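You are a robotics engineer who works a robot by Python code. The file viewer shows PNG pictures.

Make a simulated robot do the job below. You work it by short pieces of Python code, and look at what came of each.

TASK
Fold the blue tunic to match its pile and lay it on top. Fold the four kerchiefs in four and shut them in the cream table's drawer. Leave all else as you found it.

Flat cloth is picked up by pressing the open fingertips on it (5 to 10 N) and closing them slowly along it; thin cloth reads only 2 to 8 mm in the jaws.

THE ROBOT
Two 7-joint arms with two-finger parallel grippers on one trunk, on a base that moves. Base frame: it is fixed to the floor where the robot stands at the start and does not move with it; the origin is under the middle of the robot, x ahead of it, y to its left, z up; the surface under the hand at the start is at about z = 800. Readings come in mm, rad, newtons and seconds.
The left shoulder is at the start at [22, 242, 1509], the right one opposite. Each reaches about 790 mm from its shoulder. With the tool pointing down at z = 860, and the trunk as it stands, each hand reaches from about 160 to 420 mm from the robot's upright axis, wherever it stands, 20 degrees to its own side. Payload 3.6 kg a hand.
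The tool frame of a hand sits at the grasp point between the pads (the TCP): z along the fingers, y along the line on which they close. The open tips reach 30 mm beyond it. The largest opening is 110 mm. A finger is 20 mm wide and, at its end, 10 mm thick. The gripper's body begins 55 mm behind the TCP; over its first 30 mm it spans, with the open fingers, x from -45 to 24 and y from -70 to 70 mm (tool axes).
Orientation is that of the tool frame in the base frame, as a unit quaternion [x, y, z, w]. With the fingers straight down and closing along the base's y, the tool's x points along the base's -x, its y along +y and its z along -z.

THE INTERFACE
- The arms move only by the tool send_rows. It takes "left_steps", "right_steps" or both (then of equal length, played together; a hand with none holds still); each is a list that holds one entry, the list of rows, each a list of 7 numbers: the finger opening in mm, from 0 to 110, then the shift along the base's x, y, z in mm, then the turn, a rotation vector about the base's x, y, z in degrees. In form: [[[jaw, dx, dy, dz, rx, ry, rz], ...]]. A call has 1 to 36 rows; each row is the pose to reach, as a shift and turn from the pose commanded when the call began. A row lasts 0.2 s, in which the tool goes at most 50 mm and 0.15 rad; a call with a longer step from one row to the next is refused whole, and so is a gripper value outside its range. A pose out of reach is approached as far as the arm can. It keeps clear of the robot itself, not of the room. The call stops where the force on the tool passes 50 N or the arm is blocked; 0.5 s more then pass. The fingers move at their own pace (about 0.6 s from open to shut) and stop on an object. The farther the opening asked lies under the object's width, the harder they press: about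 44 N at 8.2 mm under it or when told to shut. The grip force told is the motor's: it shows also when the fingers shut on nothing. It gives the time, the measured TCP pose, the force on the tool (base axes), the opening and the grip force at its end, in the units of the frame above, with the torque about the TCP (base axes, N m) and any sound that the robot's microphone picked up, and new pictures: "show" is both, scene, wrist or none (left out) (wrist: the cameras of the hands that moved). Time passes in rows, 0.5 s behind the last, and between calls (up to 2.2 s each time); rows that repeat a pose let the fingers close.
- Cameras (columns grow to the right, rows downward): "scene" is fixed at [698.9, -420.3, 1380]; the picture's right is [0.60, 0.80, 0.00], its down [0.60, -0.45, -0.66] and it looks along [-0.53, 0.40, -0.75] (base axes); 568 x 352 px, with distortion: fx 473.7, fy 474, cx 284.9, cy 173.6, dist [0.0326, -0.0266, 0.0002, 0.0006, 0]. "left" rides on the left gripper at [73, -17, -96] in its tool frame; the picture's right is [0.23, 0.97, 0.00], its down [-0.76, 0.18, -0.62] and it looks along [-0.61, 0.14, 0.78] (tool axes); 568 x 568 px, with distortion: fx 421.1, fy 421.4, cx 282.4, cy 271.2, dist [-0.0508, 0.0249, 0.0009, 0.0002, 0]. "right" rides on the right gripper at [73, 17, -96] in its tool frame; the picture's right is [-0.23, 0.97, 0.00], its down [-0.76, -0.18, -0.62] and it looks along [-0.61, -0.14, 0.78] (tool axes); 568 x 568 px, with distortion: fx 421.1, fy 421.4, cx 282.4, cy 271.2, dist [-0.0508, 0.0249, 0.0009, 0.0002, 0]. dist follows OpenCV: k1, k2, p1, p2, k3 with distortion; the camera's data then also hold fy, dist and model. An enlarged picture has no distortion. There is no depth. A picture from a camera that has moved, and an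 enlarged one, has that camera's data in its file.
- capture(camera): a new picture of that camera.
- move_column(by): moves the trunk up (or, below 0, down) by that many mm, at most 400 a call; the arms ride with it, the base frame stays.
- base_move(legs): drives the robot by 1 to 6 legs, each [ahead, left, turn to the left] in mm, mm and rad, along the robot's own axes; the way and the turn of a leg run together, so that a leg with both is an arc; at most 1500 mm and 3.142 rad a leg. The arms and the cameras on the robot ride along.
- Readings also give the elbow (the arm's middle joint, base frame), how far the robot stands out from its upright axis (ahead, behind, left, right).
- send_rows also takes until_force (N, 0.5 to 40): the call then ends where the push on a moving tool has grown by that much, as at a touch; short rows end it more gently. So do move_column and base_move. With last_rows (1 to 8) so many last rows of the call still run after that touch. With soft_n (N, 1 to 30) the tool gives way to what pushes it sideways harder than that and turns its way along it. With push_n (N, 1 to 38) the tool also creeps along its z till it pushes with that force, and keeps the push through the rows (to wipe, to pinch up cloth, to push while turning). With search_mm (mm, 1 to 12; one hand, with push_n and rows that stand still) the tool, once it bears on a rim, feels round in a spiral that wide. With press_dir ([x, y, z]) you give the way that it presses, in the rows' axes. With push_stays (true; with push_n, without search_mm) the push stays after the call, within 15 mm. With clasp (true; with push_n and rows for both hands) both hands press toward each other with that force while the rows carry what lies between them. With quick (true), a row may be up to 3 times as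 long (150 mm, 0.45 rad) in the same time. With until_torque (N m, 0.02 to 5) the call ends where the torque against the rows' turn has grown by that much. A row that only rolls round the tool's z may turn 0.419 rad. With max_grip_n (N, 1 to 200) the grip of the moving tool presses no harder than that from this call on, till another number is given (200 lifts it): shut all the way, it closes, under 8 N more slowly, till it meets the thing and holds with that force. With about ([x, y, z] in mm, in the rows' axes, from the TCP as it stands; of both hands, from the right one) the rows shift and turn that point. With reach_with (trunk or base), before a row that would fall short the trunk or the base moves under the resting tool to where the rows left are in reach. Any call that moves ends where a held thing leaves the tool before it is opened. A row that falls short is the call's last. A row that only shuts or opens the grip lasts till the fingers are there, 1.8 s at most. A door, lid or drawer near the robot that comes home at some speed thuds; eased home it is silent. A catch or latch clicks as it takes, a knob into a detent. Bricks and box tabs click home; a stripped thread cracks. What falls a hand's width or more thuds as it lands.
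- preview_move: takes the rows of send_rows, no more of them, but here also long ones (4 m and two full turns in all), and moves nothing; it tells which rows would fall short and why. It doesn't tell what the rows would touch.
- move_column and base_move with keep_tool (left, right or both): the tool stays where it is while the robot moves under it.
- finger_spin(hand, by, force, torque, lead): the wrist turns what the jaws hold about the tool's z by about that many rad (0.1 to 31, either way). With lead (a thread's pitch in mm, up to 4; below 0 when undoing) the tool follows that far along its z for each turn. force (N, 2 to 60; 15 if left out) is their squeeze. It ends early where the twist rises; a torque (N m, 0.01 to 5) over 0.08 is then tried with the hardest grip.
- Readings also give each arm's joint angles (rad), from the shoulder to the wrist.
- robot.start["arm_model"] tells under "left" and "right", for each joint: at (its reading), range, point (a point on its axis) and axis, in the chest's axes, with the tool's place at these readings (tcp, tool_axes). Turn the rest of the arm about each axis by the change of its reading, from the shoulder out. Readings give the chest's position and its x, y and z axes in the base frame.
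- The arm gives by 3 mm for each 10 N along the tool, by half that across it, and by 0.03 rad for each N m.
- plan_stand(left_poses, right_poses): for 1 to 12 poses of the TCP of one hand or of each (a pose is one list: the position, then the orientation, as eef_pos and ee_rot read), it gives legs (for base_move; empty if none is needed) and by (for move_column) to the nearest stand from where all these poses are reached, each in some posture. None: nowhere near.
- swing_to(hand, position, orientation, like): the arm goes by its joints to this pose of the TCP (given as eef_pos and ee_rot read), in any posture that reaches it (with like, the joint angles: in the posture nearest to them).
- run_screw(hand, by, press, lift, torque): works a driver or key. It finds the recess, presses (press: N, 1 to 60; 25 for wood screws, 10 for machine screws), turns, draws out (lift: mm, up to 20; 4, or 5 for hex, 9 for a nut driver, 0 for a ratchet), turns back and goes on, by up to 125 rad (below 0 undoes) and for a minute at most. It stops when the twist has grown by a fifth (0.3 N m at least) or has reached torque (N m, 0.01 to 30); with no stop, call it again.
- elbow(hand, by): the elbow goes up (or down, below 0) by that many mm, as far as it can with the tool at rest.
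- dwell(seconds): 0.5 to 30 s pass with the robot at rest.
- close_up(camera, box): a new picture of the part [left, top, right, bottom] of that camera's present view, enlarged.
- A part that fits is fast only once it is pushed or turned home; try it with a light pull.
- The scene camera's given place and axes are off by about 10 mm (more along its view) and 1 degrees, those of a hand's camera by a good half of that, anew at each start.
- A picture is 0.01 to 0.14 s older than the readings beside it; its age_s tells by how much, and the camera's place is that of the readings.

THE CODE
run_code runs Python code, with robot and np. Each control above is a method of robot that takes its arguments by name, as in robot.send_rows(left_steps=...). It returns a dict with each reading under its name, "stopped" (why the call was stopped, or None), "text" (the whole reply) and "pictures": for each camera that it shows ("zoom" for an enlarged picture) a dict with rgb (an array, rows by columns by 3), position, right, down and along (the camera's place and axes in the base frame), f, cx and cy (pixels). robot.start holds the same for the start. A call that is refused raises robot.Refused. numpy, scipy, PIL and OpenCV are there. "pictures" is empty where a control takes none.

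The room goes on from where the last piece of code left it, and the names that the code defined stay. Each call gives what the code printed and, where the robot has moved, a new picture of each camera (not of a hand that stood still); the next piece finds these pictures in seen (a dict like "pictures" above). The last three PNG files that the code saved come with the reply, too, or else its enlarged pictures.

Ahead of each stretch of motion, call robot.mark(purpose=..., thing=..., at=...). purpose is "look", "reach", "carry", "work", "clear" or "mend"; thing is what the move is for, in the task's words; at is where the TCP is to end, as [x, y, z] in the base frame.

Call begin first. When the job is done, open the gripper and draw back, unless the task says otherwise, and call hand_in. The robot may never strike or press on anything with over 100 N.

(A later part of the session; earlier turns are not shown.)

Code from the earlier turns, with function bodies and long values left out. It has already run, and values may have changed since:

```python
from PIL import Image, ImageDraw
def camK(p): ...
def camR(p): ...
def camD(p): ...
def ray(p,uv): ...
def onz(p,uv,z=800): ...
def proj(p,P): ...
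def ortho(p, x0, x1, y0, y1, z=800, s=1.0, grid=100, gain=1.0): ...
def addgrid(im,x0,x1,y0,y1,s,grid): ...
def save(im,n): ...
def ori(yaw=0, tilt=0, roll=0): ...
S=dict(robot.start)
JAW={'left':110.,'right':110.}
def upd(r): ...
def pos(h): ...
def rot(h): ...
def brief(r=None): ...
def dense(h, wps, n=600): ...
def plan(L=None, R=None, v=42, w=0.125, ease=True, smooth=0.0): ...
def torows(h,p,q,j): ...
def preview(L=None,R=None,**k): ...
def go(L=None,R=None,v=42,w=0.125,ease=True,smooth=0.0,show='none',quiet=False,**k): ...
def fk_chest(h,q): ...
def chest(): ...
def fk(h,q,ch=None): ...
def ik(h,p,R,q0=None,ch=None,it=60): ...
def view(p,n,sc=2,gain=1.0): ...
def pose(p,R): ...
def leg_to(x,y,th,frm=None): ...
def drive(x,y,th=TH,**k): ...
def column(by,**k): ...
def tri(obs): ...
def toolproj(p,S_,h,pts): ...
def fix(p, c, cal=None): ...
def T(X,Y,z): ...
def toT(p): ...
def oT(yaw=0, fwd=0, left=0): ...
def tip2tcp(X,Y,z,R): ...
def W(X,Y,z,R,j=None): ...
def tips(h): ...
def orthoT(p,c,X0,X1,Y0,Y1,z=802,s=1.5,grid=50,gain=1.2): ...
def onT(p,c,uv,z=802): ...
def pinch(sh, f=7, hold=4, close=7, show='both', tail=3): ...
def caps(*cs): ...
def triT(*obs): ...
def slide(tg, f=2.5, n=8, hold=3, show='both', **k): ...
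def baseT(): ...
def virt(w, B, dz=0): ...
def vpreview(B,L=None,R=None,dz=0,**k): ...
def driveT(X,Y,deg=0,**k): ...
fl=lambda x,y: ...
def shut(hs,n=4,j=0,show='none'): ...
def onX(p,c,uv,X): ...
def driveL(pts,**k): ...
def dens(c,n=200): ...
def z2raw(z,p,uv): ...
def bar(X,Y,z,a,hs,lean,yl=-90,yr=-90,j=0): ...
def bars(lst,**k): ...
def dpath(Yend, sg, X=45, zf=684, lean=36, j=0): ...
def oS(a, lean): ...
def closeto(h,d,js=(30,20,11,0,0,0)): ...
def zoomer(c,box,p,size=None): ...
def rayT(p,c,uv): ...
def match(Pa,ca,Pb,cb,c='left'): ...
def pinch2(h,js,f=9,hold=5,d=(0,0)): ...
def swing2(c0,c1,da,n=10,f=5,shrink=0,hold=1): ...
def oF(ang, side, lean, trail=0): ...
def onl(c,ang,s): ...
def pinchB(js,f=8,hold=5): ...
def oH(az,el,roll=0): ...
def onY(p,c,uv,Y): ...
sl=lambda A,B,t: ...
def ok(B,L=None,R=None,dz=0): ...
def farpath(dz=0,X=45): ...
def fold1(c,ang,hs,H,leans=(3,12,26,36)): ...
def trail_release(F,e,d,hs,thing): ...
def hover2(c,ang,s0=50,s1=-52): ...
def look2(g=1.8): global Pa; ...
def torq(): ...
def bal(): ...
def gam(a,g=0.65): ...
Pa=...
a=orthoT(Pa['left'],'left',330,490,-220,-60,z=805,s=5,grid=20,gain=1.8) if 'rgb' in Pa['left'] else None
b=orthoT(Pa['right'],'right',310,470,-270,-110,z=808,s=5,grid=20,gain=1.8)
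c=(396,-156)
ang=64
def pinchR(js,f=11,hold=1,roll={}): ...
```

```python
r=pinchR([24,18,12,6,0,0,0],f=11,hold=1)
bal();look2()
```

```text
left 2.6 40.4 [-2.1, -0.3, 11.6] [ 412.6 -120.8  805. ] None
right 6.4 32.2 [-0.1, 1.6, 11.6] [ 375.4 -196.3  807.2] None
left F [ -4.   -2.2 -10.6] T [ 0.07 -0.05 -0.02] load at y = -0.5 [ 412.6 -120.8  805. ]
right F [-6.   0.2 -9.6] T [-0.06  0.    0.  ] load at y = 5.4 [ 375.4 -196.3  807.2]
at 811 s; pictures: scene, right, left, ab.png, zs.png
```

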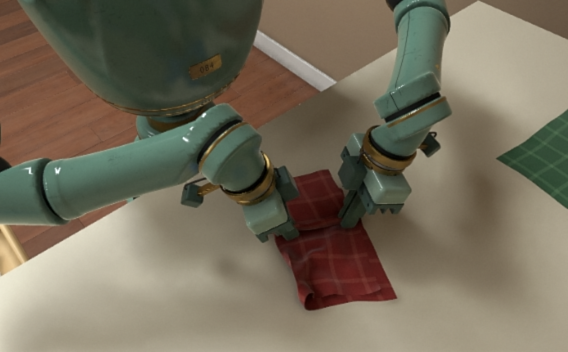

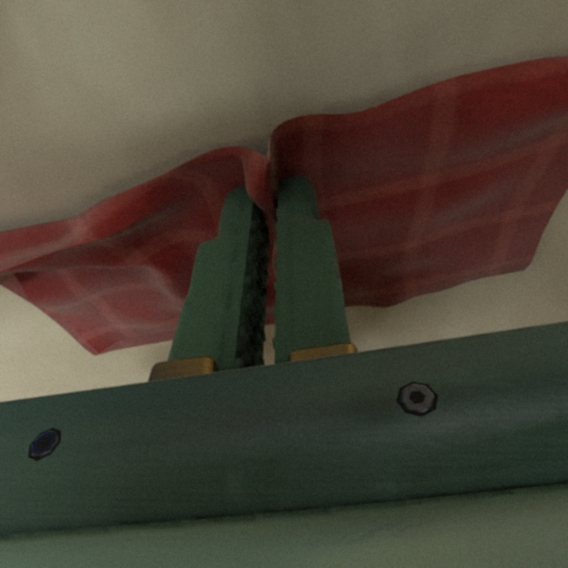

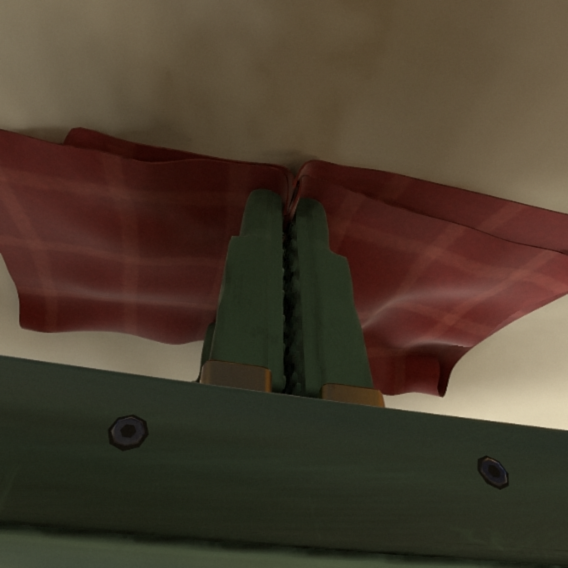

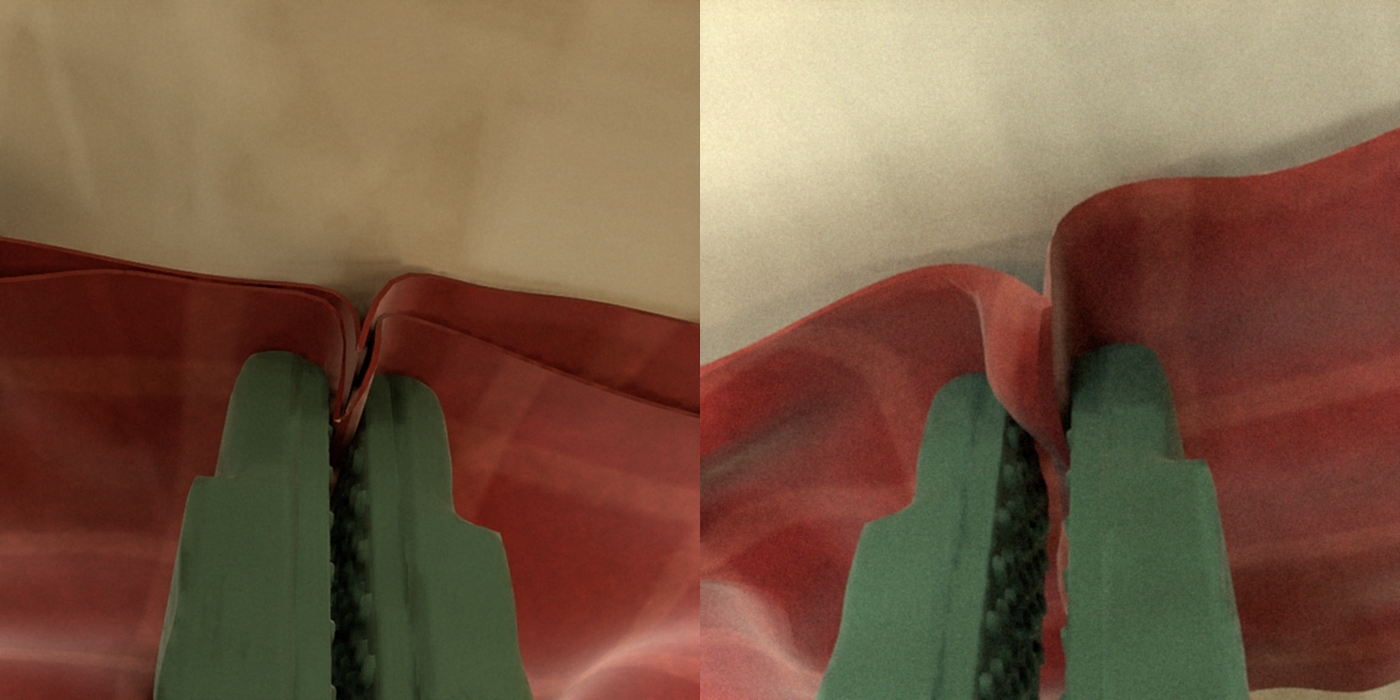

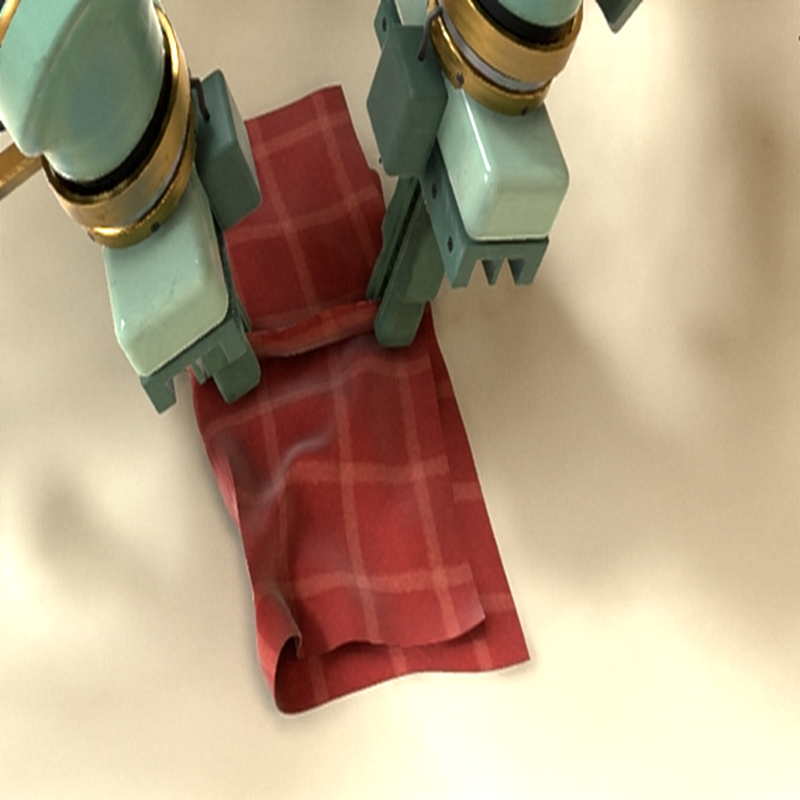

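```python
robot.mark(purpose='work',thing='red kerchief',at=[float(x) for x in T(*onl(c,ang,41),920)])
r=go(L=[W(*onl(c,ang,41),830,oF(ang,1,16),0),W(*onl(c,ang,41),885,oF(ang,1,16),0)],R=[W(*onl(c,ang,-45),832,oF(ang,-1,22),0),W(*onl(c,ang,-45),887,oF(ang,-1,22),0)],v=14,quiet=True)
torq();look2()
Image.fromarray(np.hstack([np.clip(Pa['left']['rgb']*1.6,0,255).astype(np.uint8),np.clip(Pa['right']['rgb']*1.6,0,255).astype(np.uint8)])).save('hands.png')
```

```text
left F [-1.1 -3.5  0. ] Ttool [ 0.08 -0.07 -0.01] [ 413.9 -119.3  880.2] 2.6
right F [1.1 3.3 0. ] Ttool [ 0.07 -0.07 -0.02] [ 376.7 -196.3  881.9] 6.1
at 813 s; pictures: scene, right, left, ab.png, zs.png, hands.png
```

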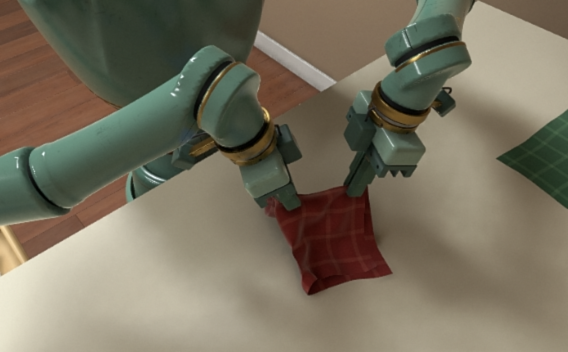

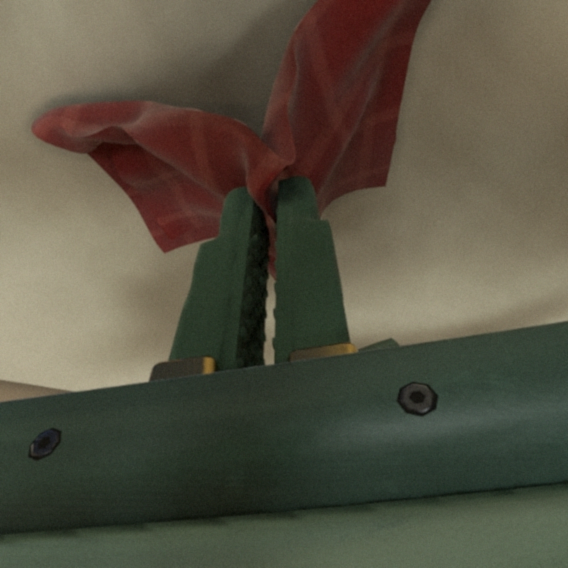

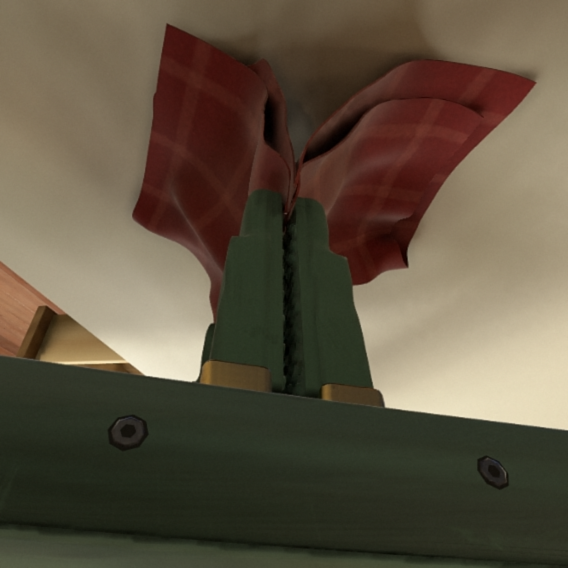

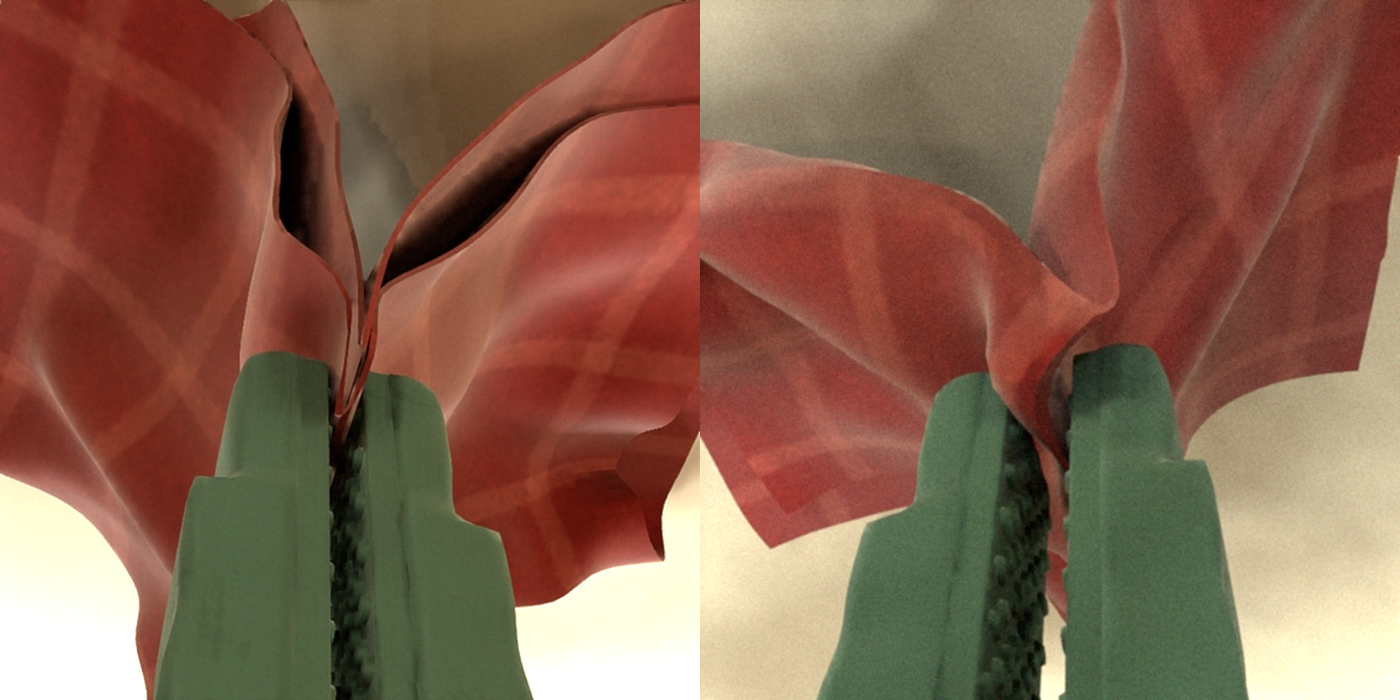

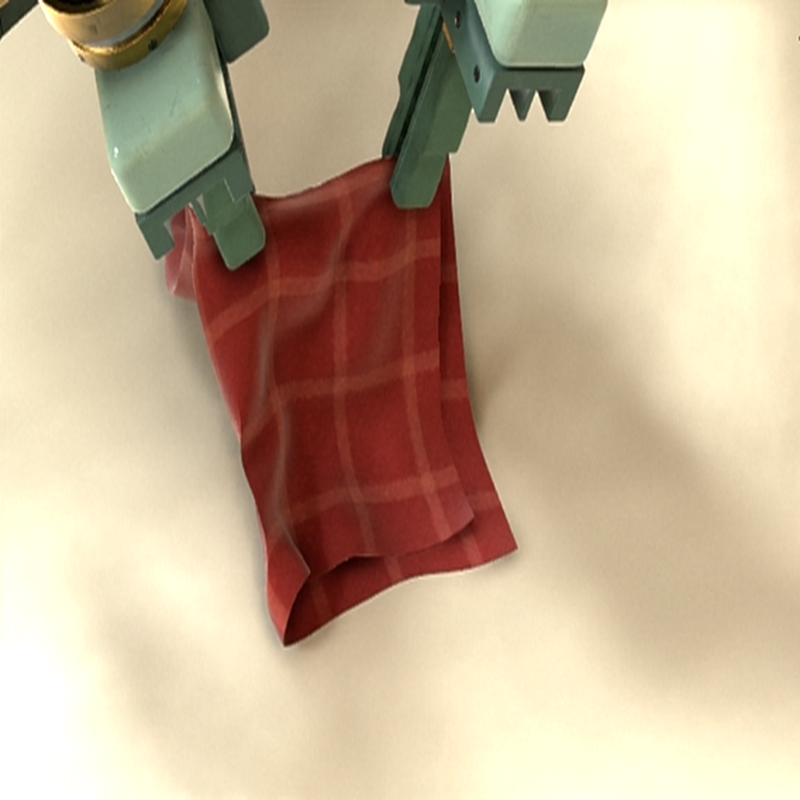

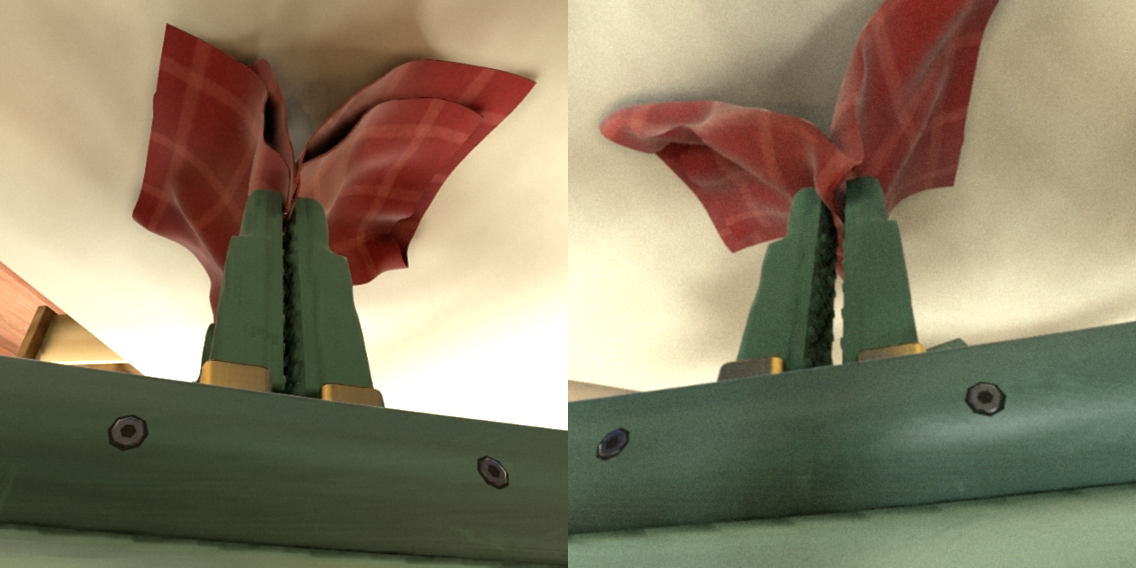

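```python
z1,f1=zoomer('left',[130,0,350,220],Pa['left'],(900,900))
Image.fromarray(np.clip(z1['rgb']*2.0,0,255).astype(np.uint8)).resize((900,900),Image.LANCZOS).save('z1.png')
for px in[(167,24),(262,58),(250,66),(134,215),(534,80),(482,113),(410,62),(408,266)]:
    print(px,onT(Pa['left'],'left',px,803) if True else '')
```

```text
(167, 24) [[371.1 -78.5 803. ]]
(262, 58) [[405.1 -99.6 803. ]]
(250, 66) [[ 399.2 -102.   803. ]]
(134, 215) [[ 301.2 -179.2  803. ]]
(534, 80) [[ 516.7 -130.   803. ]]
(482, 113) [[ 497.6 -142.8  803. ]]
(410, 62) [[ 465.4 -112.8  803. ]]
(408, 266) [[ 465.9 -256.3  803. ]]
at 813 s; pictures: z1.png
```

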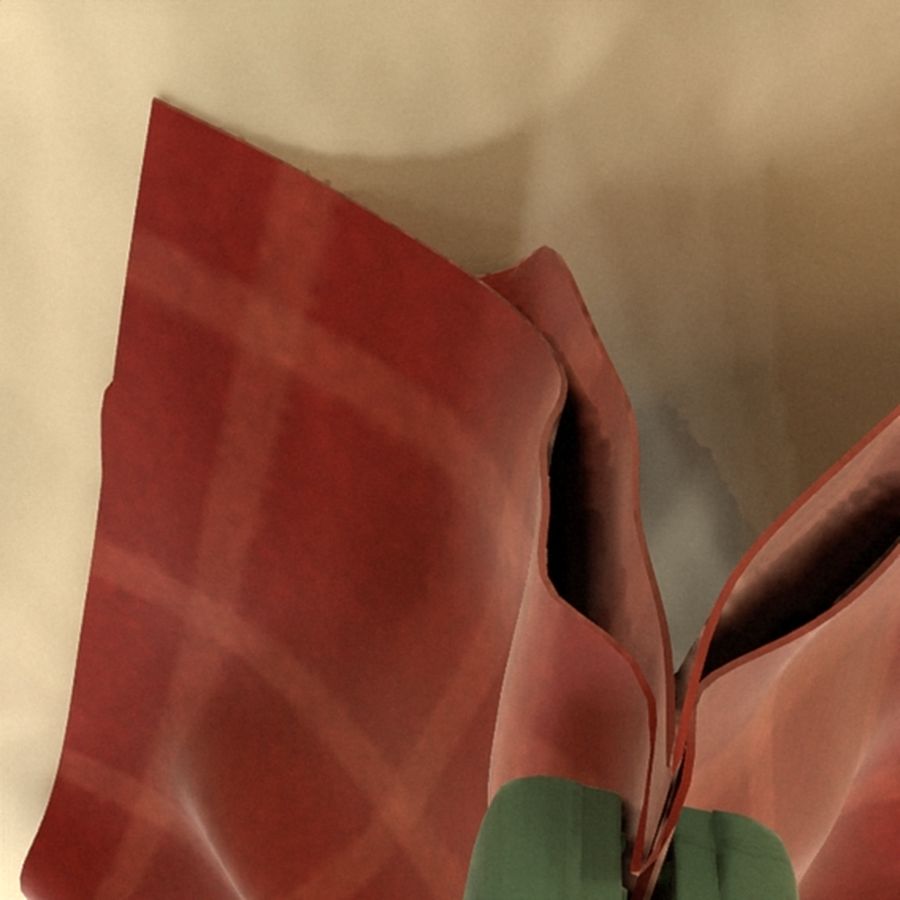

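```python
Lw=[W(*onl(c,ang,42),882,oF(ang,1,19),0),W(*onl(c,ang,44),885,oF(ang,1,25),0),W(*onl(c,ang,46),887,oF(ang,1,30),0)]
Rw=[W(*onl(c,ang,-44),880,oF(ang,-1,21),44),W(*onl(c,ang,-24),870,oF(ang,-1,17),62),W(*onl(c,ang,-3),857,oF(ang,-1,13),62)]
p=preview(L=Lw,R=Rw);print(p['text'][:400])
```

```text
2 rows: every row is in reach
every row is in reach
at 813 s; pictures: scene
```

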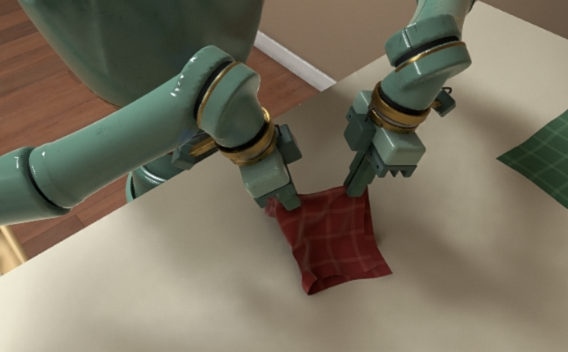

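```python
robot.mark(purpose='reach',thing='red kerchief',at=[float(x) for x in T(*onl(c,ang,-3),886)])
shut(['right'],n=2,j=40)
Lw=[W(*onl(c,ang,44),884,oF(ang,1,24),0),W(*onl(c,ang,46),887,oF(ang,1,30),0)]
Rw=[W(*onl(c,ang,-26),871,oF(ang,-1,17),62),W(*onl(c,ang,-3),857,oF(ang,-1,13),62)]
r=go(L=Lw,R=Rw,v=13,quiet=True)
torq();look2()
```

```text
open [40.0] grip [0.1] None
left F [ 0.5 -0.3  0.2] Ttool [ 0.1   0.05 -0.01] [ 416.3 -115.   887.4] 2.6
right F [-0.7 -0.3 -0.1] Ttool [ 0.09 -0.06 -0.01] [ 394.8 -158.3  857. ] 62.1
at 815 s; pictures: scene, right, left, ab.png, zs.png
```

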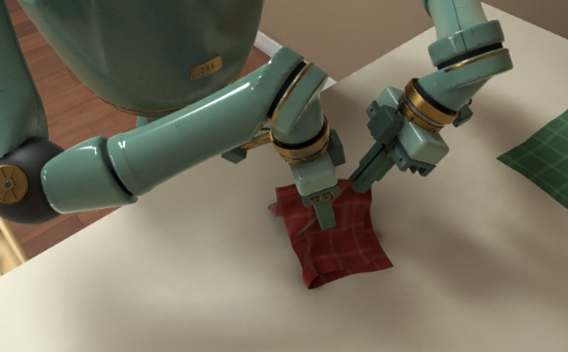

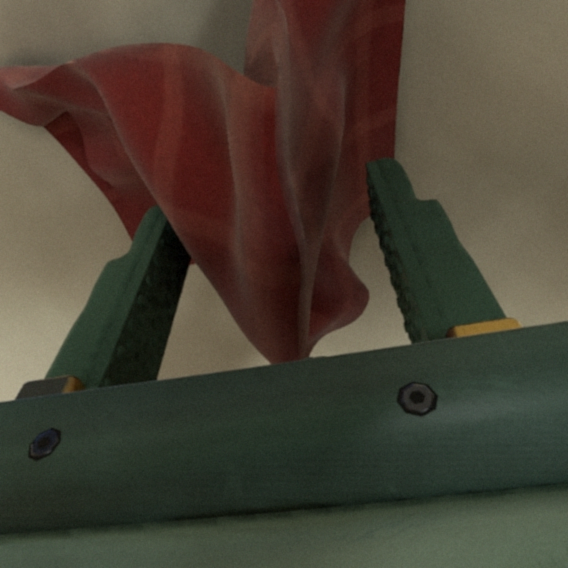

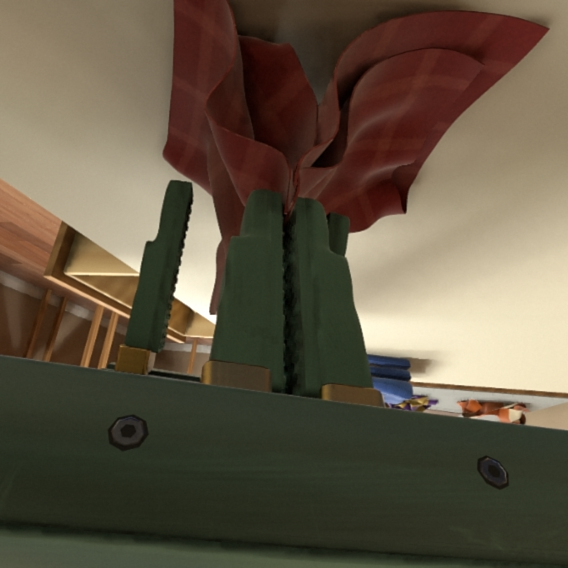

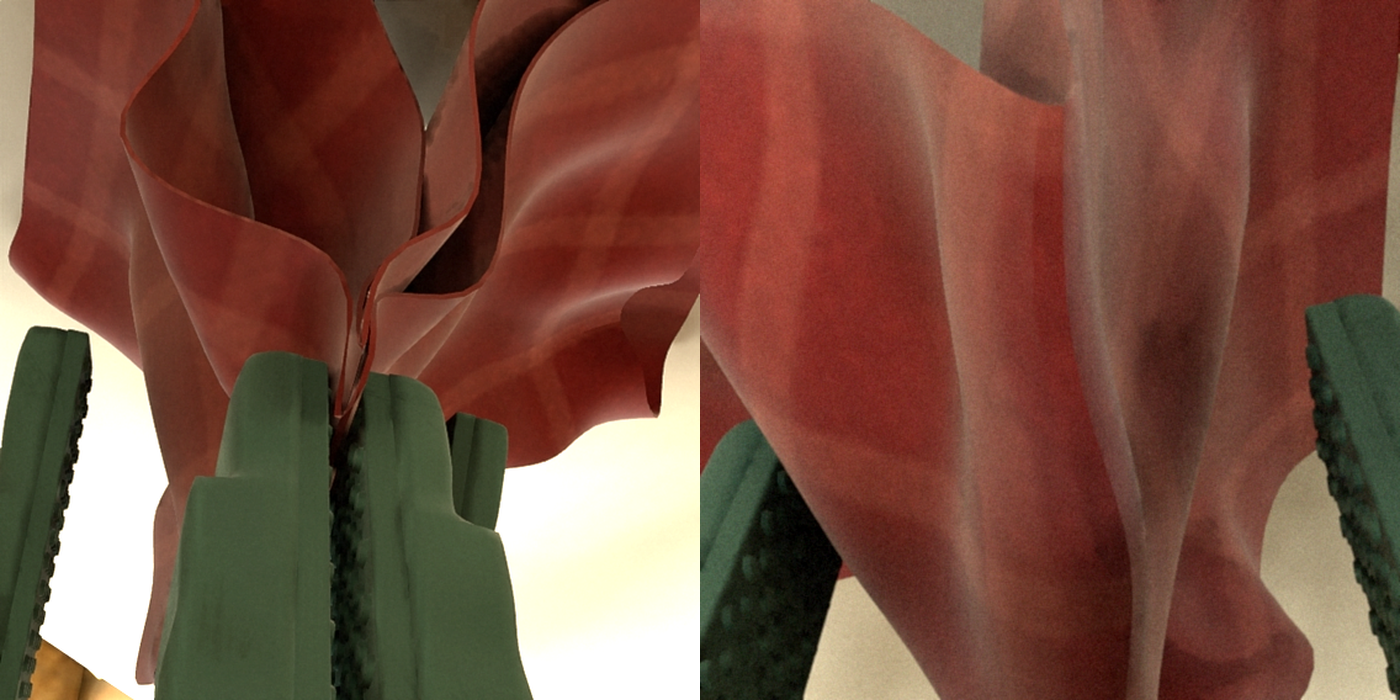

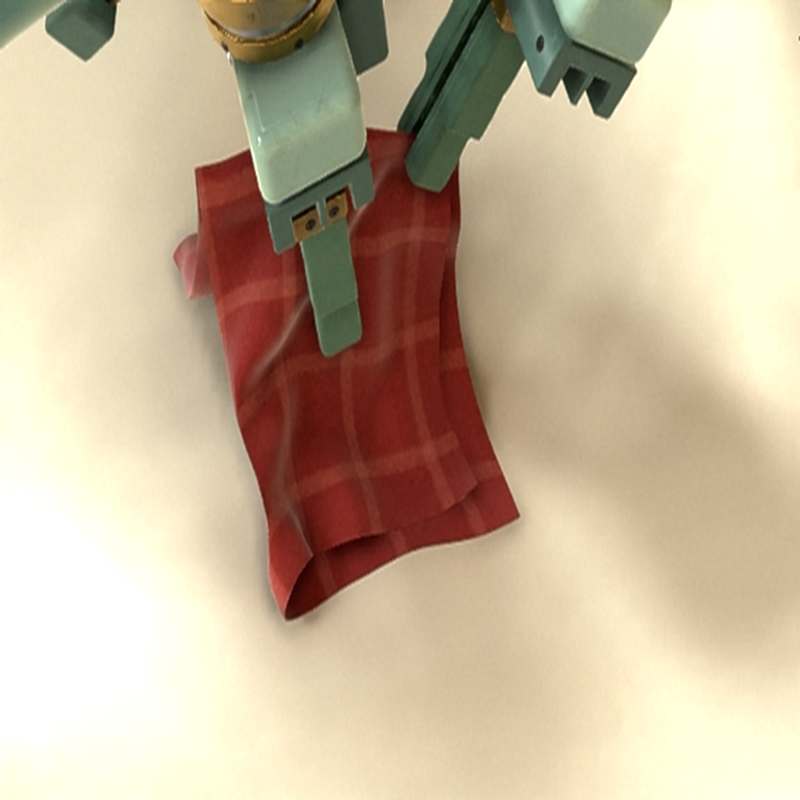

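```python
robot.mark(purpose='work',thing='red kerchief',at=[float(x) for x in T(*onl(c,ang,-3),886)])
closeto('right',[-3,1.5,0],js=(52,42,32,21,11,0,0,0))
torq();look2()
```

```text
8.7 31.0 [0.1, 0.7, 0.4] [ 390.7 -156.7  856.2]
left F [-0.1 -1.   0.2] Ttool [ 0.08  0.04 -0.  ] [ 416.  -115.3  887.3] 2.6
right F [0.1 0.7 0.4] Ttool [ 0.07  0.01 -0.02] [ 390.7 -156.7  856.2] 8.7
at 818 s; pictures: scene, right, ab.png, zs.png
```

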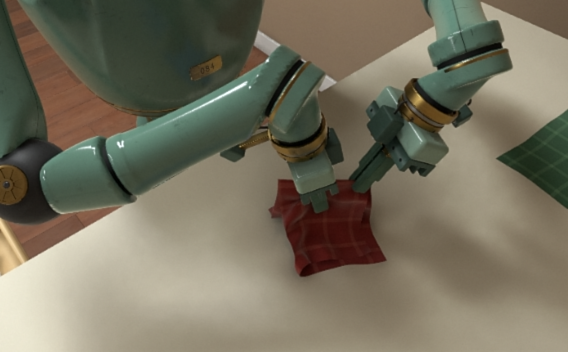

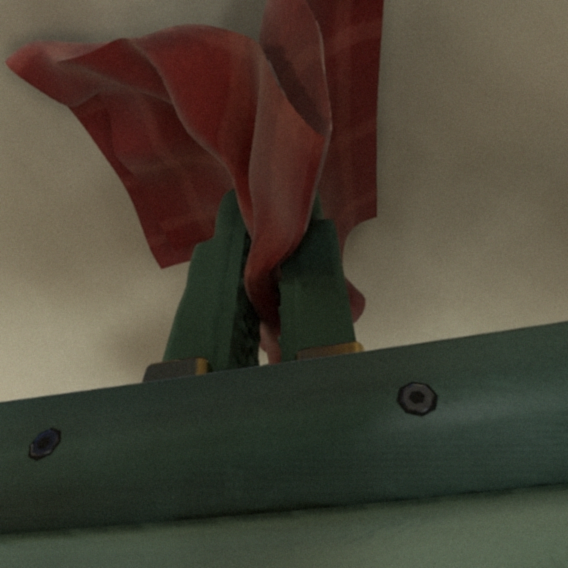

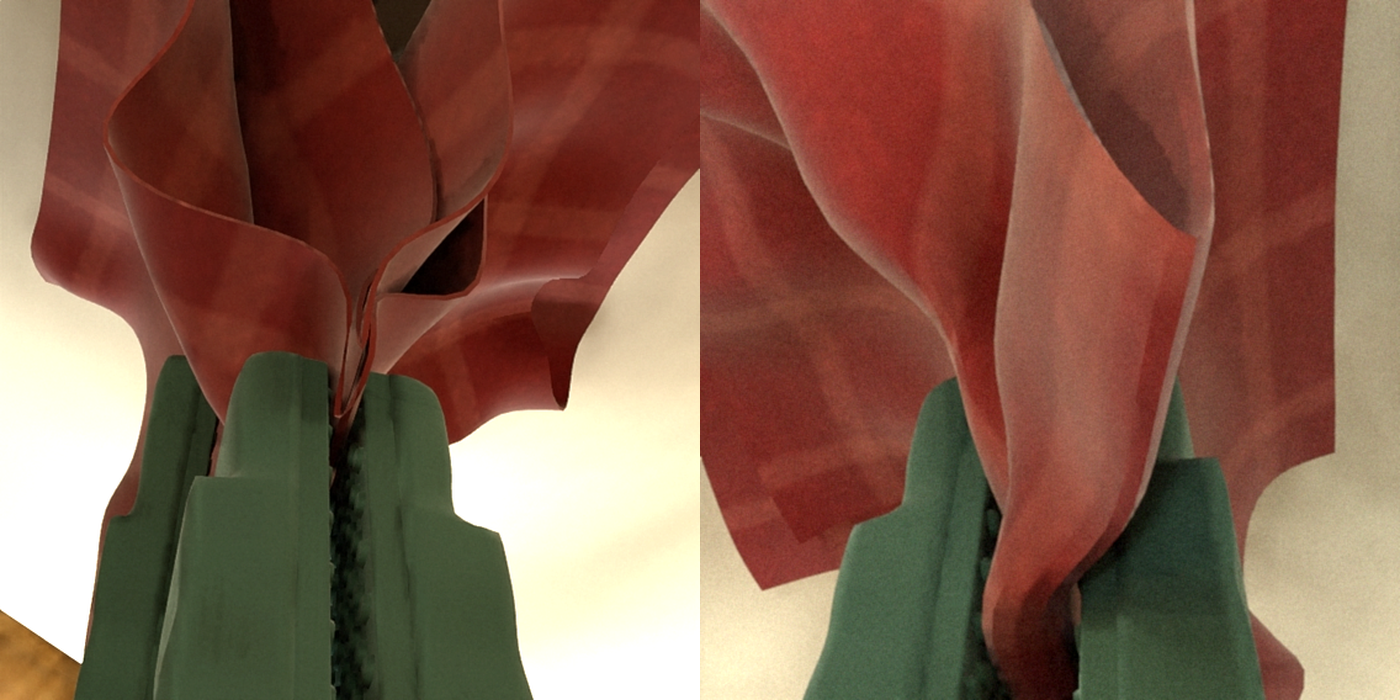

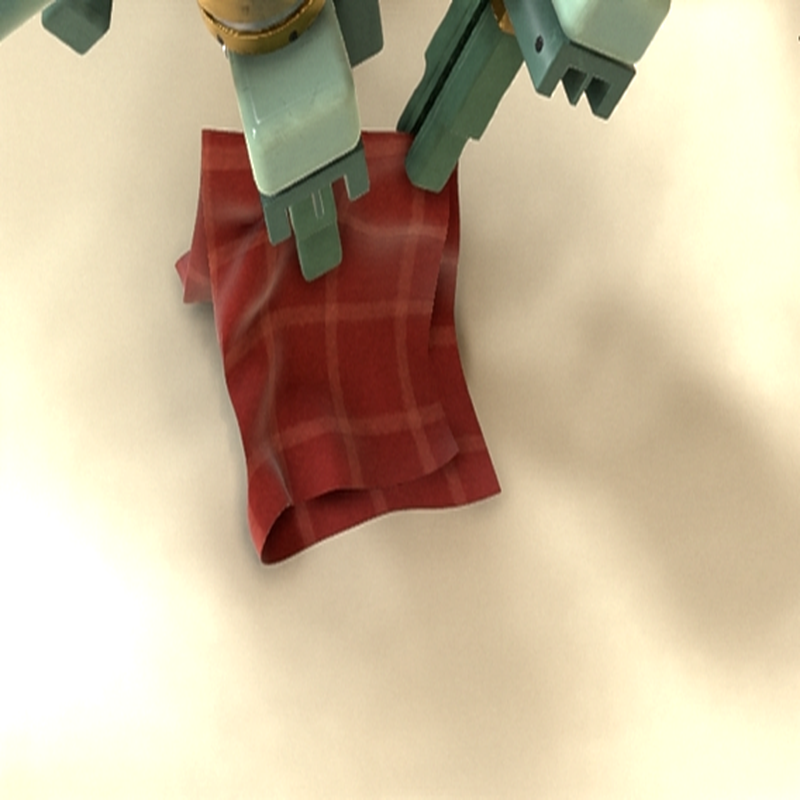

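```python
z1,f1=zoomer('right',[200,200,380,380],Pa['right'],(800,800))
z2,f2=zoomer('left',[180,170,340,330],Pa['left'],(800,800))
z3,f3=zoomer('scene',[270,165,390,285],Pa['scene'],(800,800))
Image.fromarray(np.hstack([np.array(Image.fromarray(np.clip(z['rgb']*g,0,255).astype(np.uint8)).resize((800,800),Image.LANCZOS)) for z,g in((z1,2.8),(z2,2.4))])).save('z1.png')
Image.fromarray(np.clip(z3['rgb']*2.2,0,255).astype(np.uint8)).resize((900,900),Image.LANCZOS).save('z3.png')
```

```text
at 818 s; pictures: z1.png, z3.png
```

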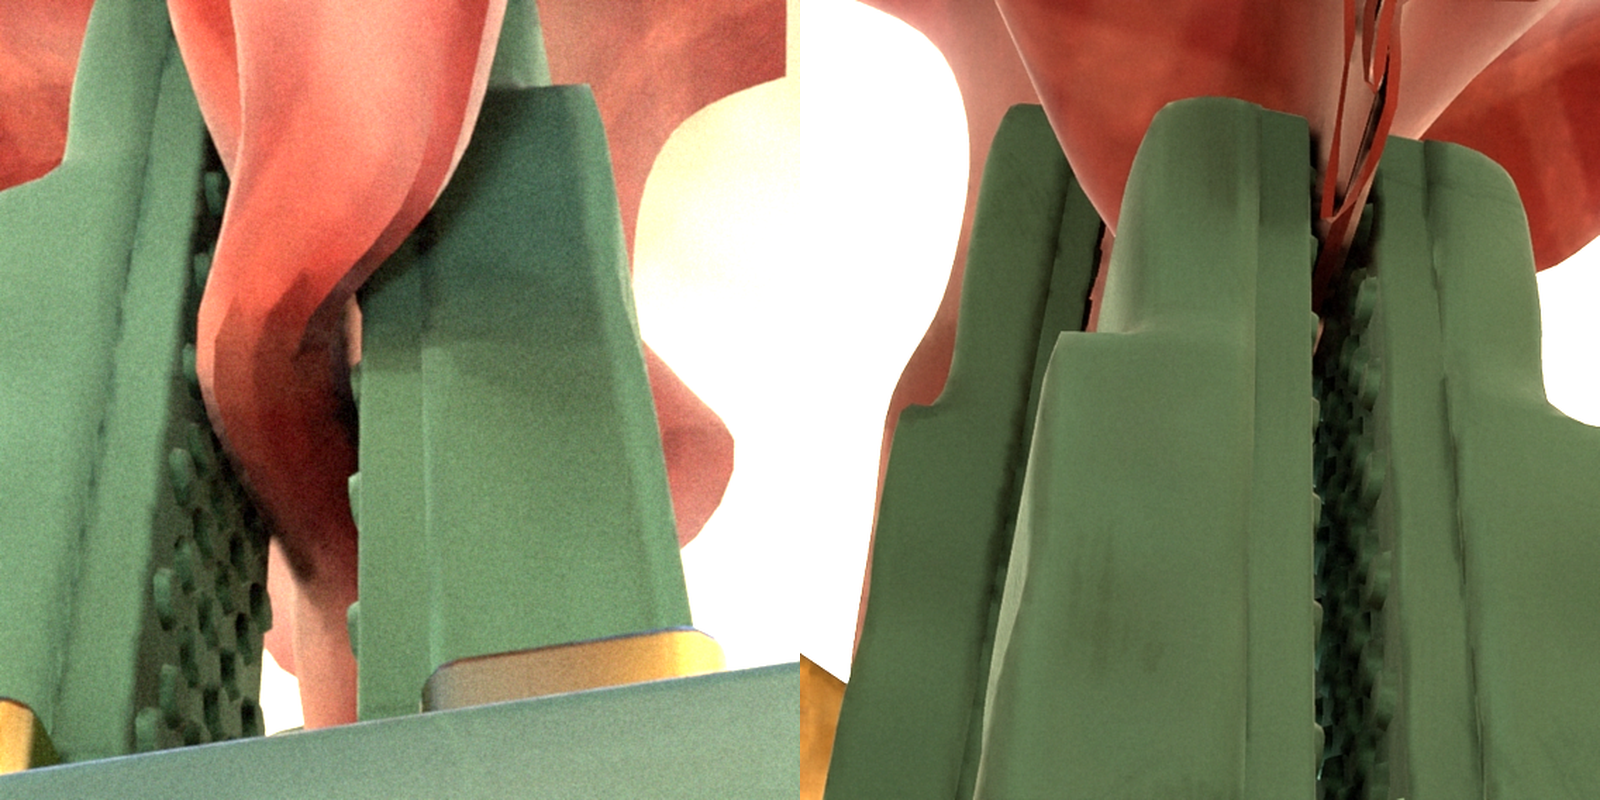

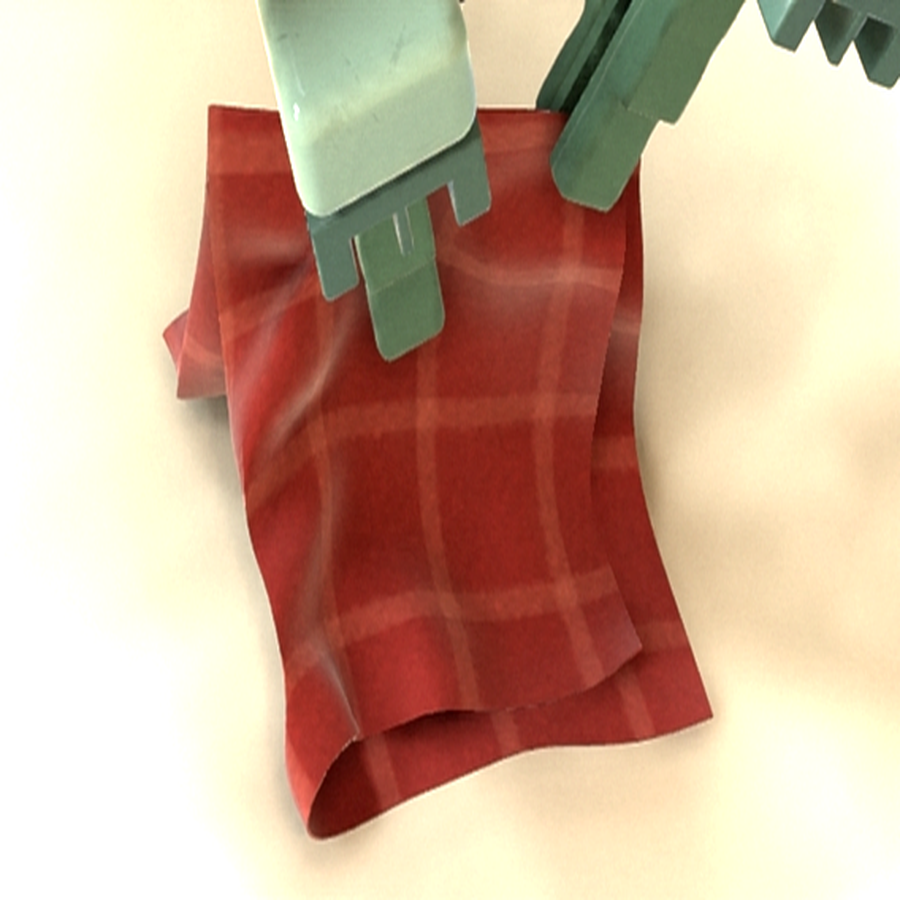

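```python
c2=(393.5,-154.8)
Lw=[W(*onl(c,ang,47),888,oF(ang,1,34),0)]
Rw=[W(*onl(c2,ang,5),859,oF(ang,-1,15),24)]
p=preview(L=Lw,R=Rw);print(p['text'][:300])
if 'every row' in p['text']:
    robot.mark(purpose='mend',thing='red kerchief',at=[float(x) for x in T(*onl(c2,ang,5),888)])
    shut(['right'],n=2,j=24)
    r=go(L=Lw,R=Rw,v=6,quiet=True)
    closeto('right',[0,0,0],js=(16,8,0,0,0))
    torq();look2()
```

```text
1 rows: every row is in reach
every row is in reach
open [24.1] grip [0.0] None
8.1 32.8 [0.0, 0.2, 0.2] [ 395.9 -150.4  859.6]
left F [ 0.4 -0.8  0.3] Ttool [ 0.1   0.06 -0.  ] [ 417.2 -113.4  887.5] 2.6
right F [0.  0.2 0.2] Ttool [ 0.03 -0.   -0.01] [ 395.9 -150.4  859.6] 8.1
at 826 s; pictures: scene, right, left, ab.png, zs.png
```

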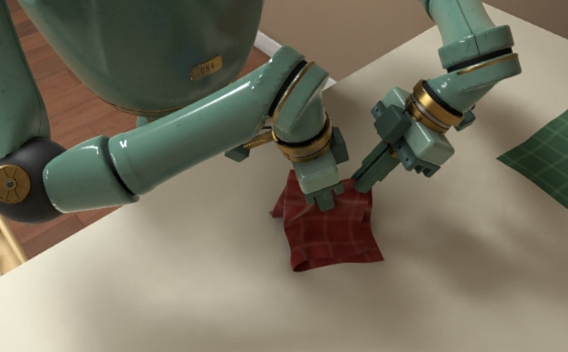

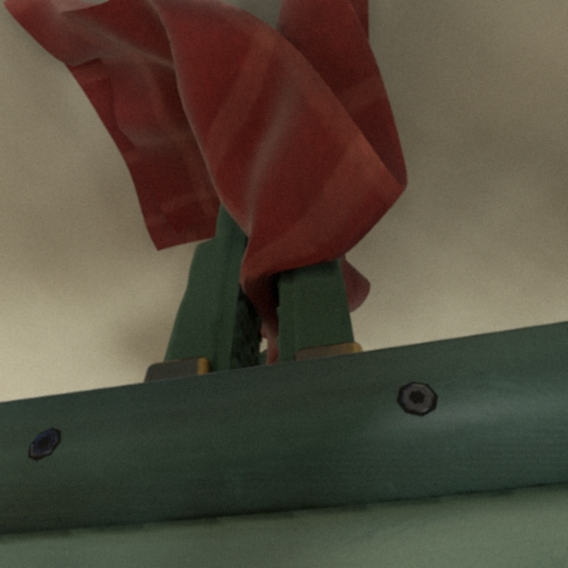

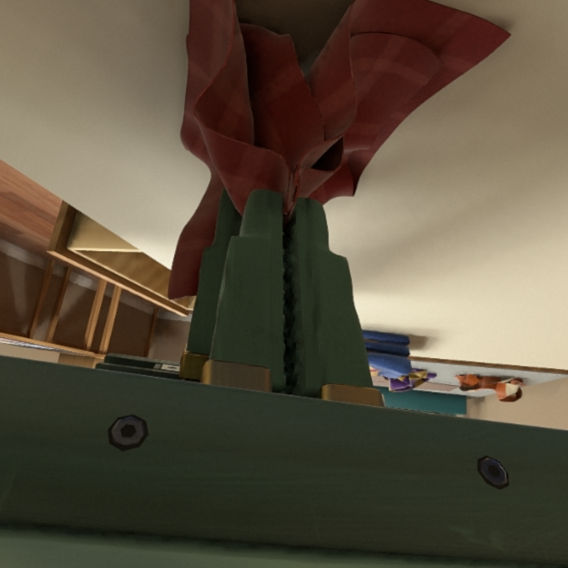

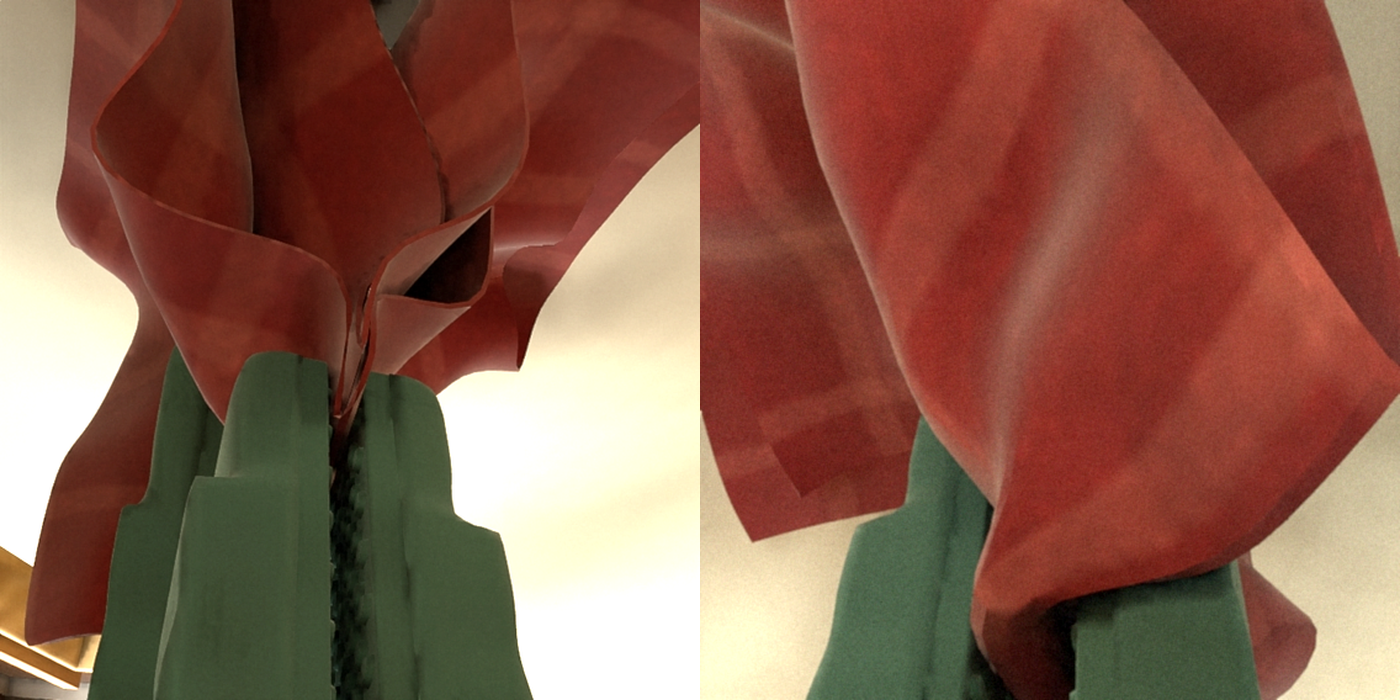

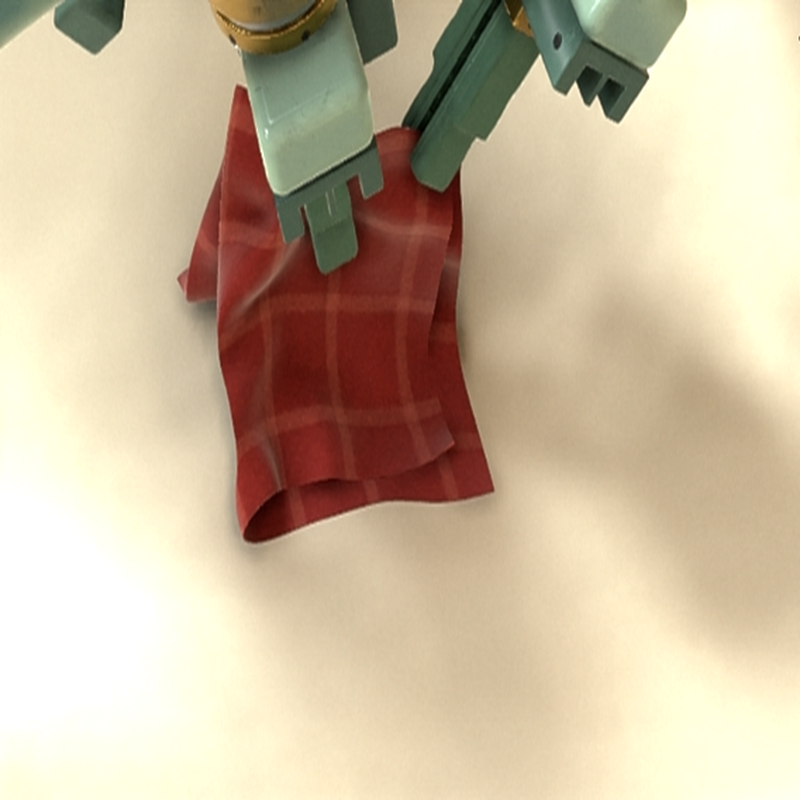

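```python
for s,ll,lr in[(14,34,18),(17,36,20),(20,38,22)]:
    Lw=[W(*onl(c,ang,47),888,oF(ang,1,ll),0)]
    Rw=[W(*onl(c2,ang,s),862,oF(ang,-1,lr),36)]
    p=preview(L=Lw,R=Rw);print(s,p['text'][:300])
z1,f1=zoomer('right',[200,200,380,380],Pa['right'],(800,800))
z3,f3=zoomer('scene',[280,160,380,260],Pa['scene'],(800,800))
Image.fromarray(np.hstack([np.array(Image.fromarray(np.clip(z['rgb']*g,0,255).astype(np.uint8)).resize((800,800),Image.LANCZOS)) for z,g in((z1,2.8),(z3,2.4))])).save('z1.png')
```

```text
1 rows: every row is in reach
14 every row is in reach
1 rows: every row is in reach
17 every row is in reach
2 rows: every row is in reach
20 every row is in reach
at 826 s; pictures: scene, z1.png
```

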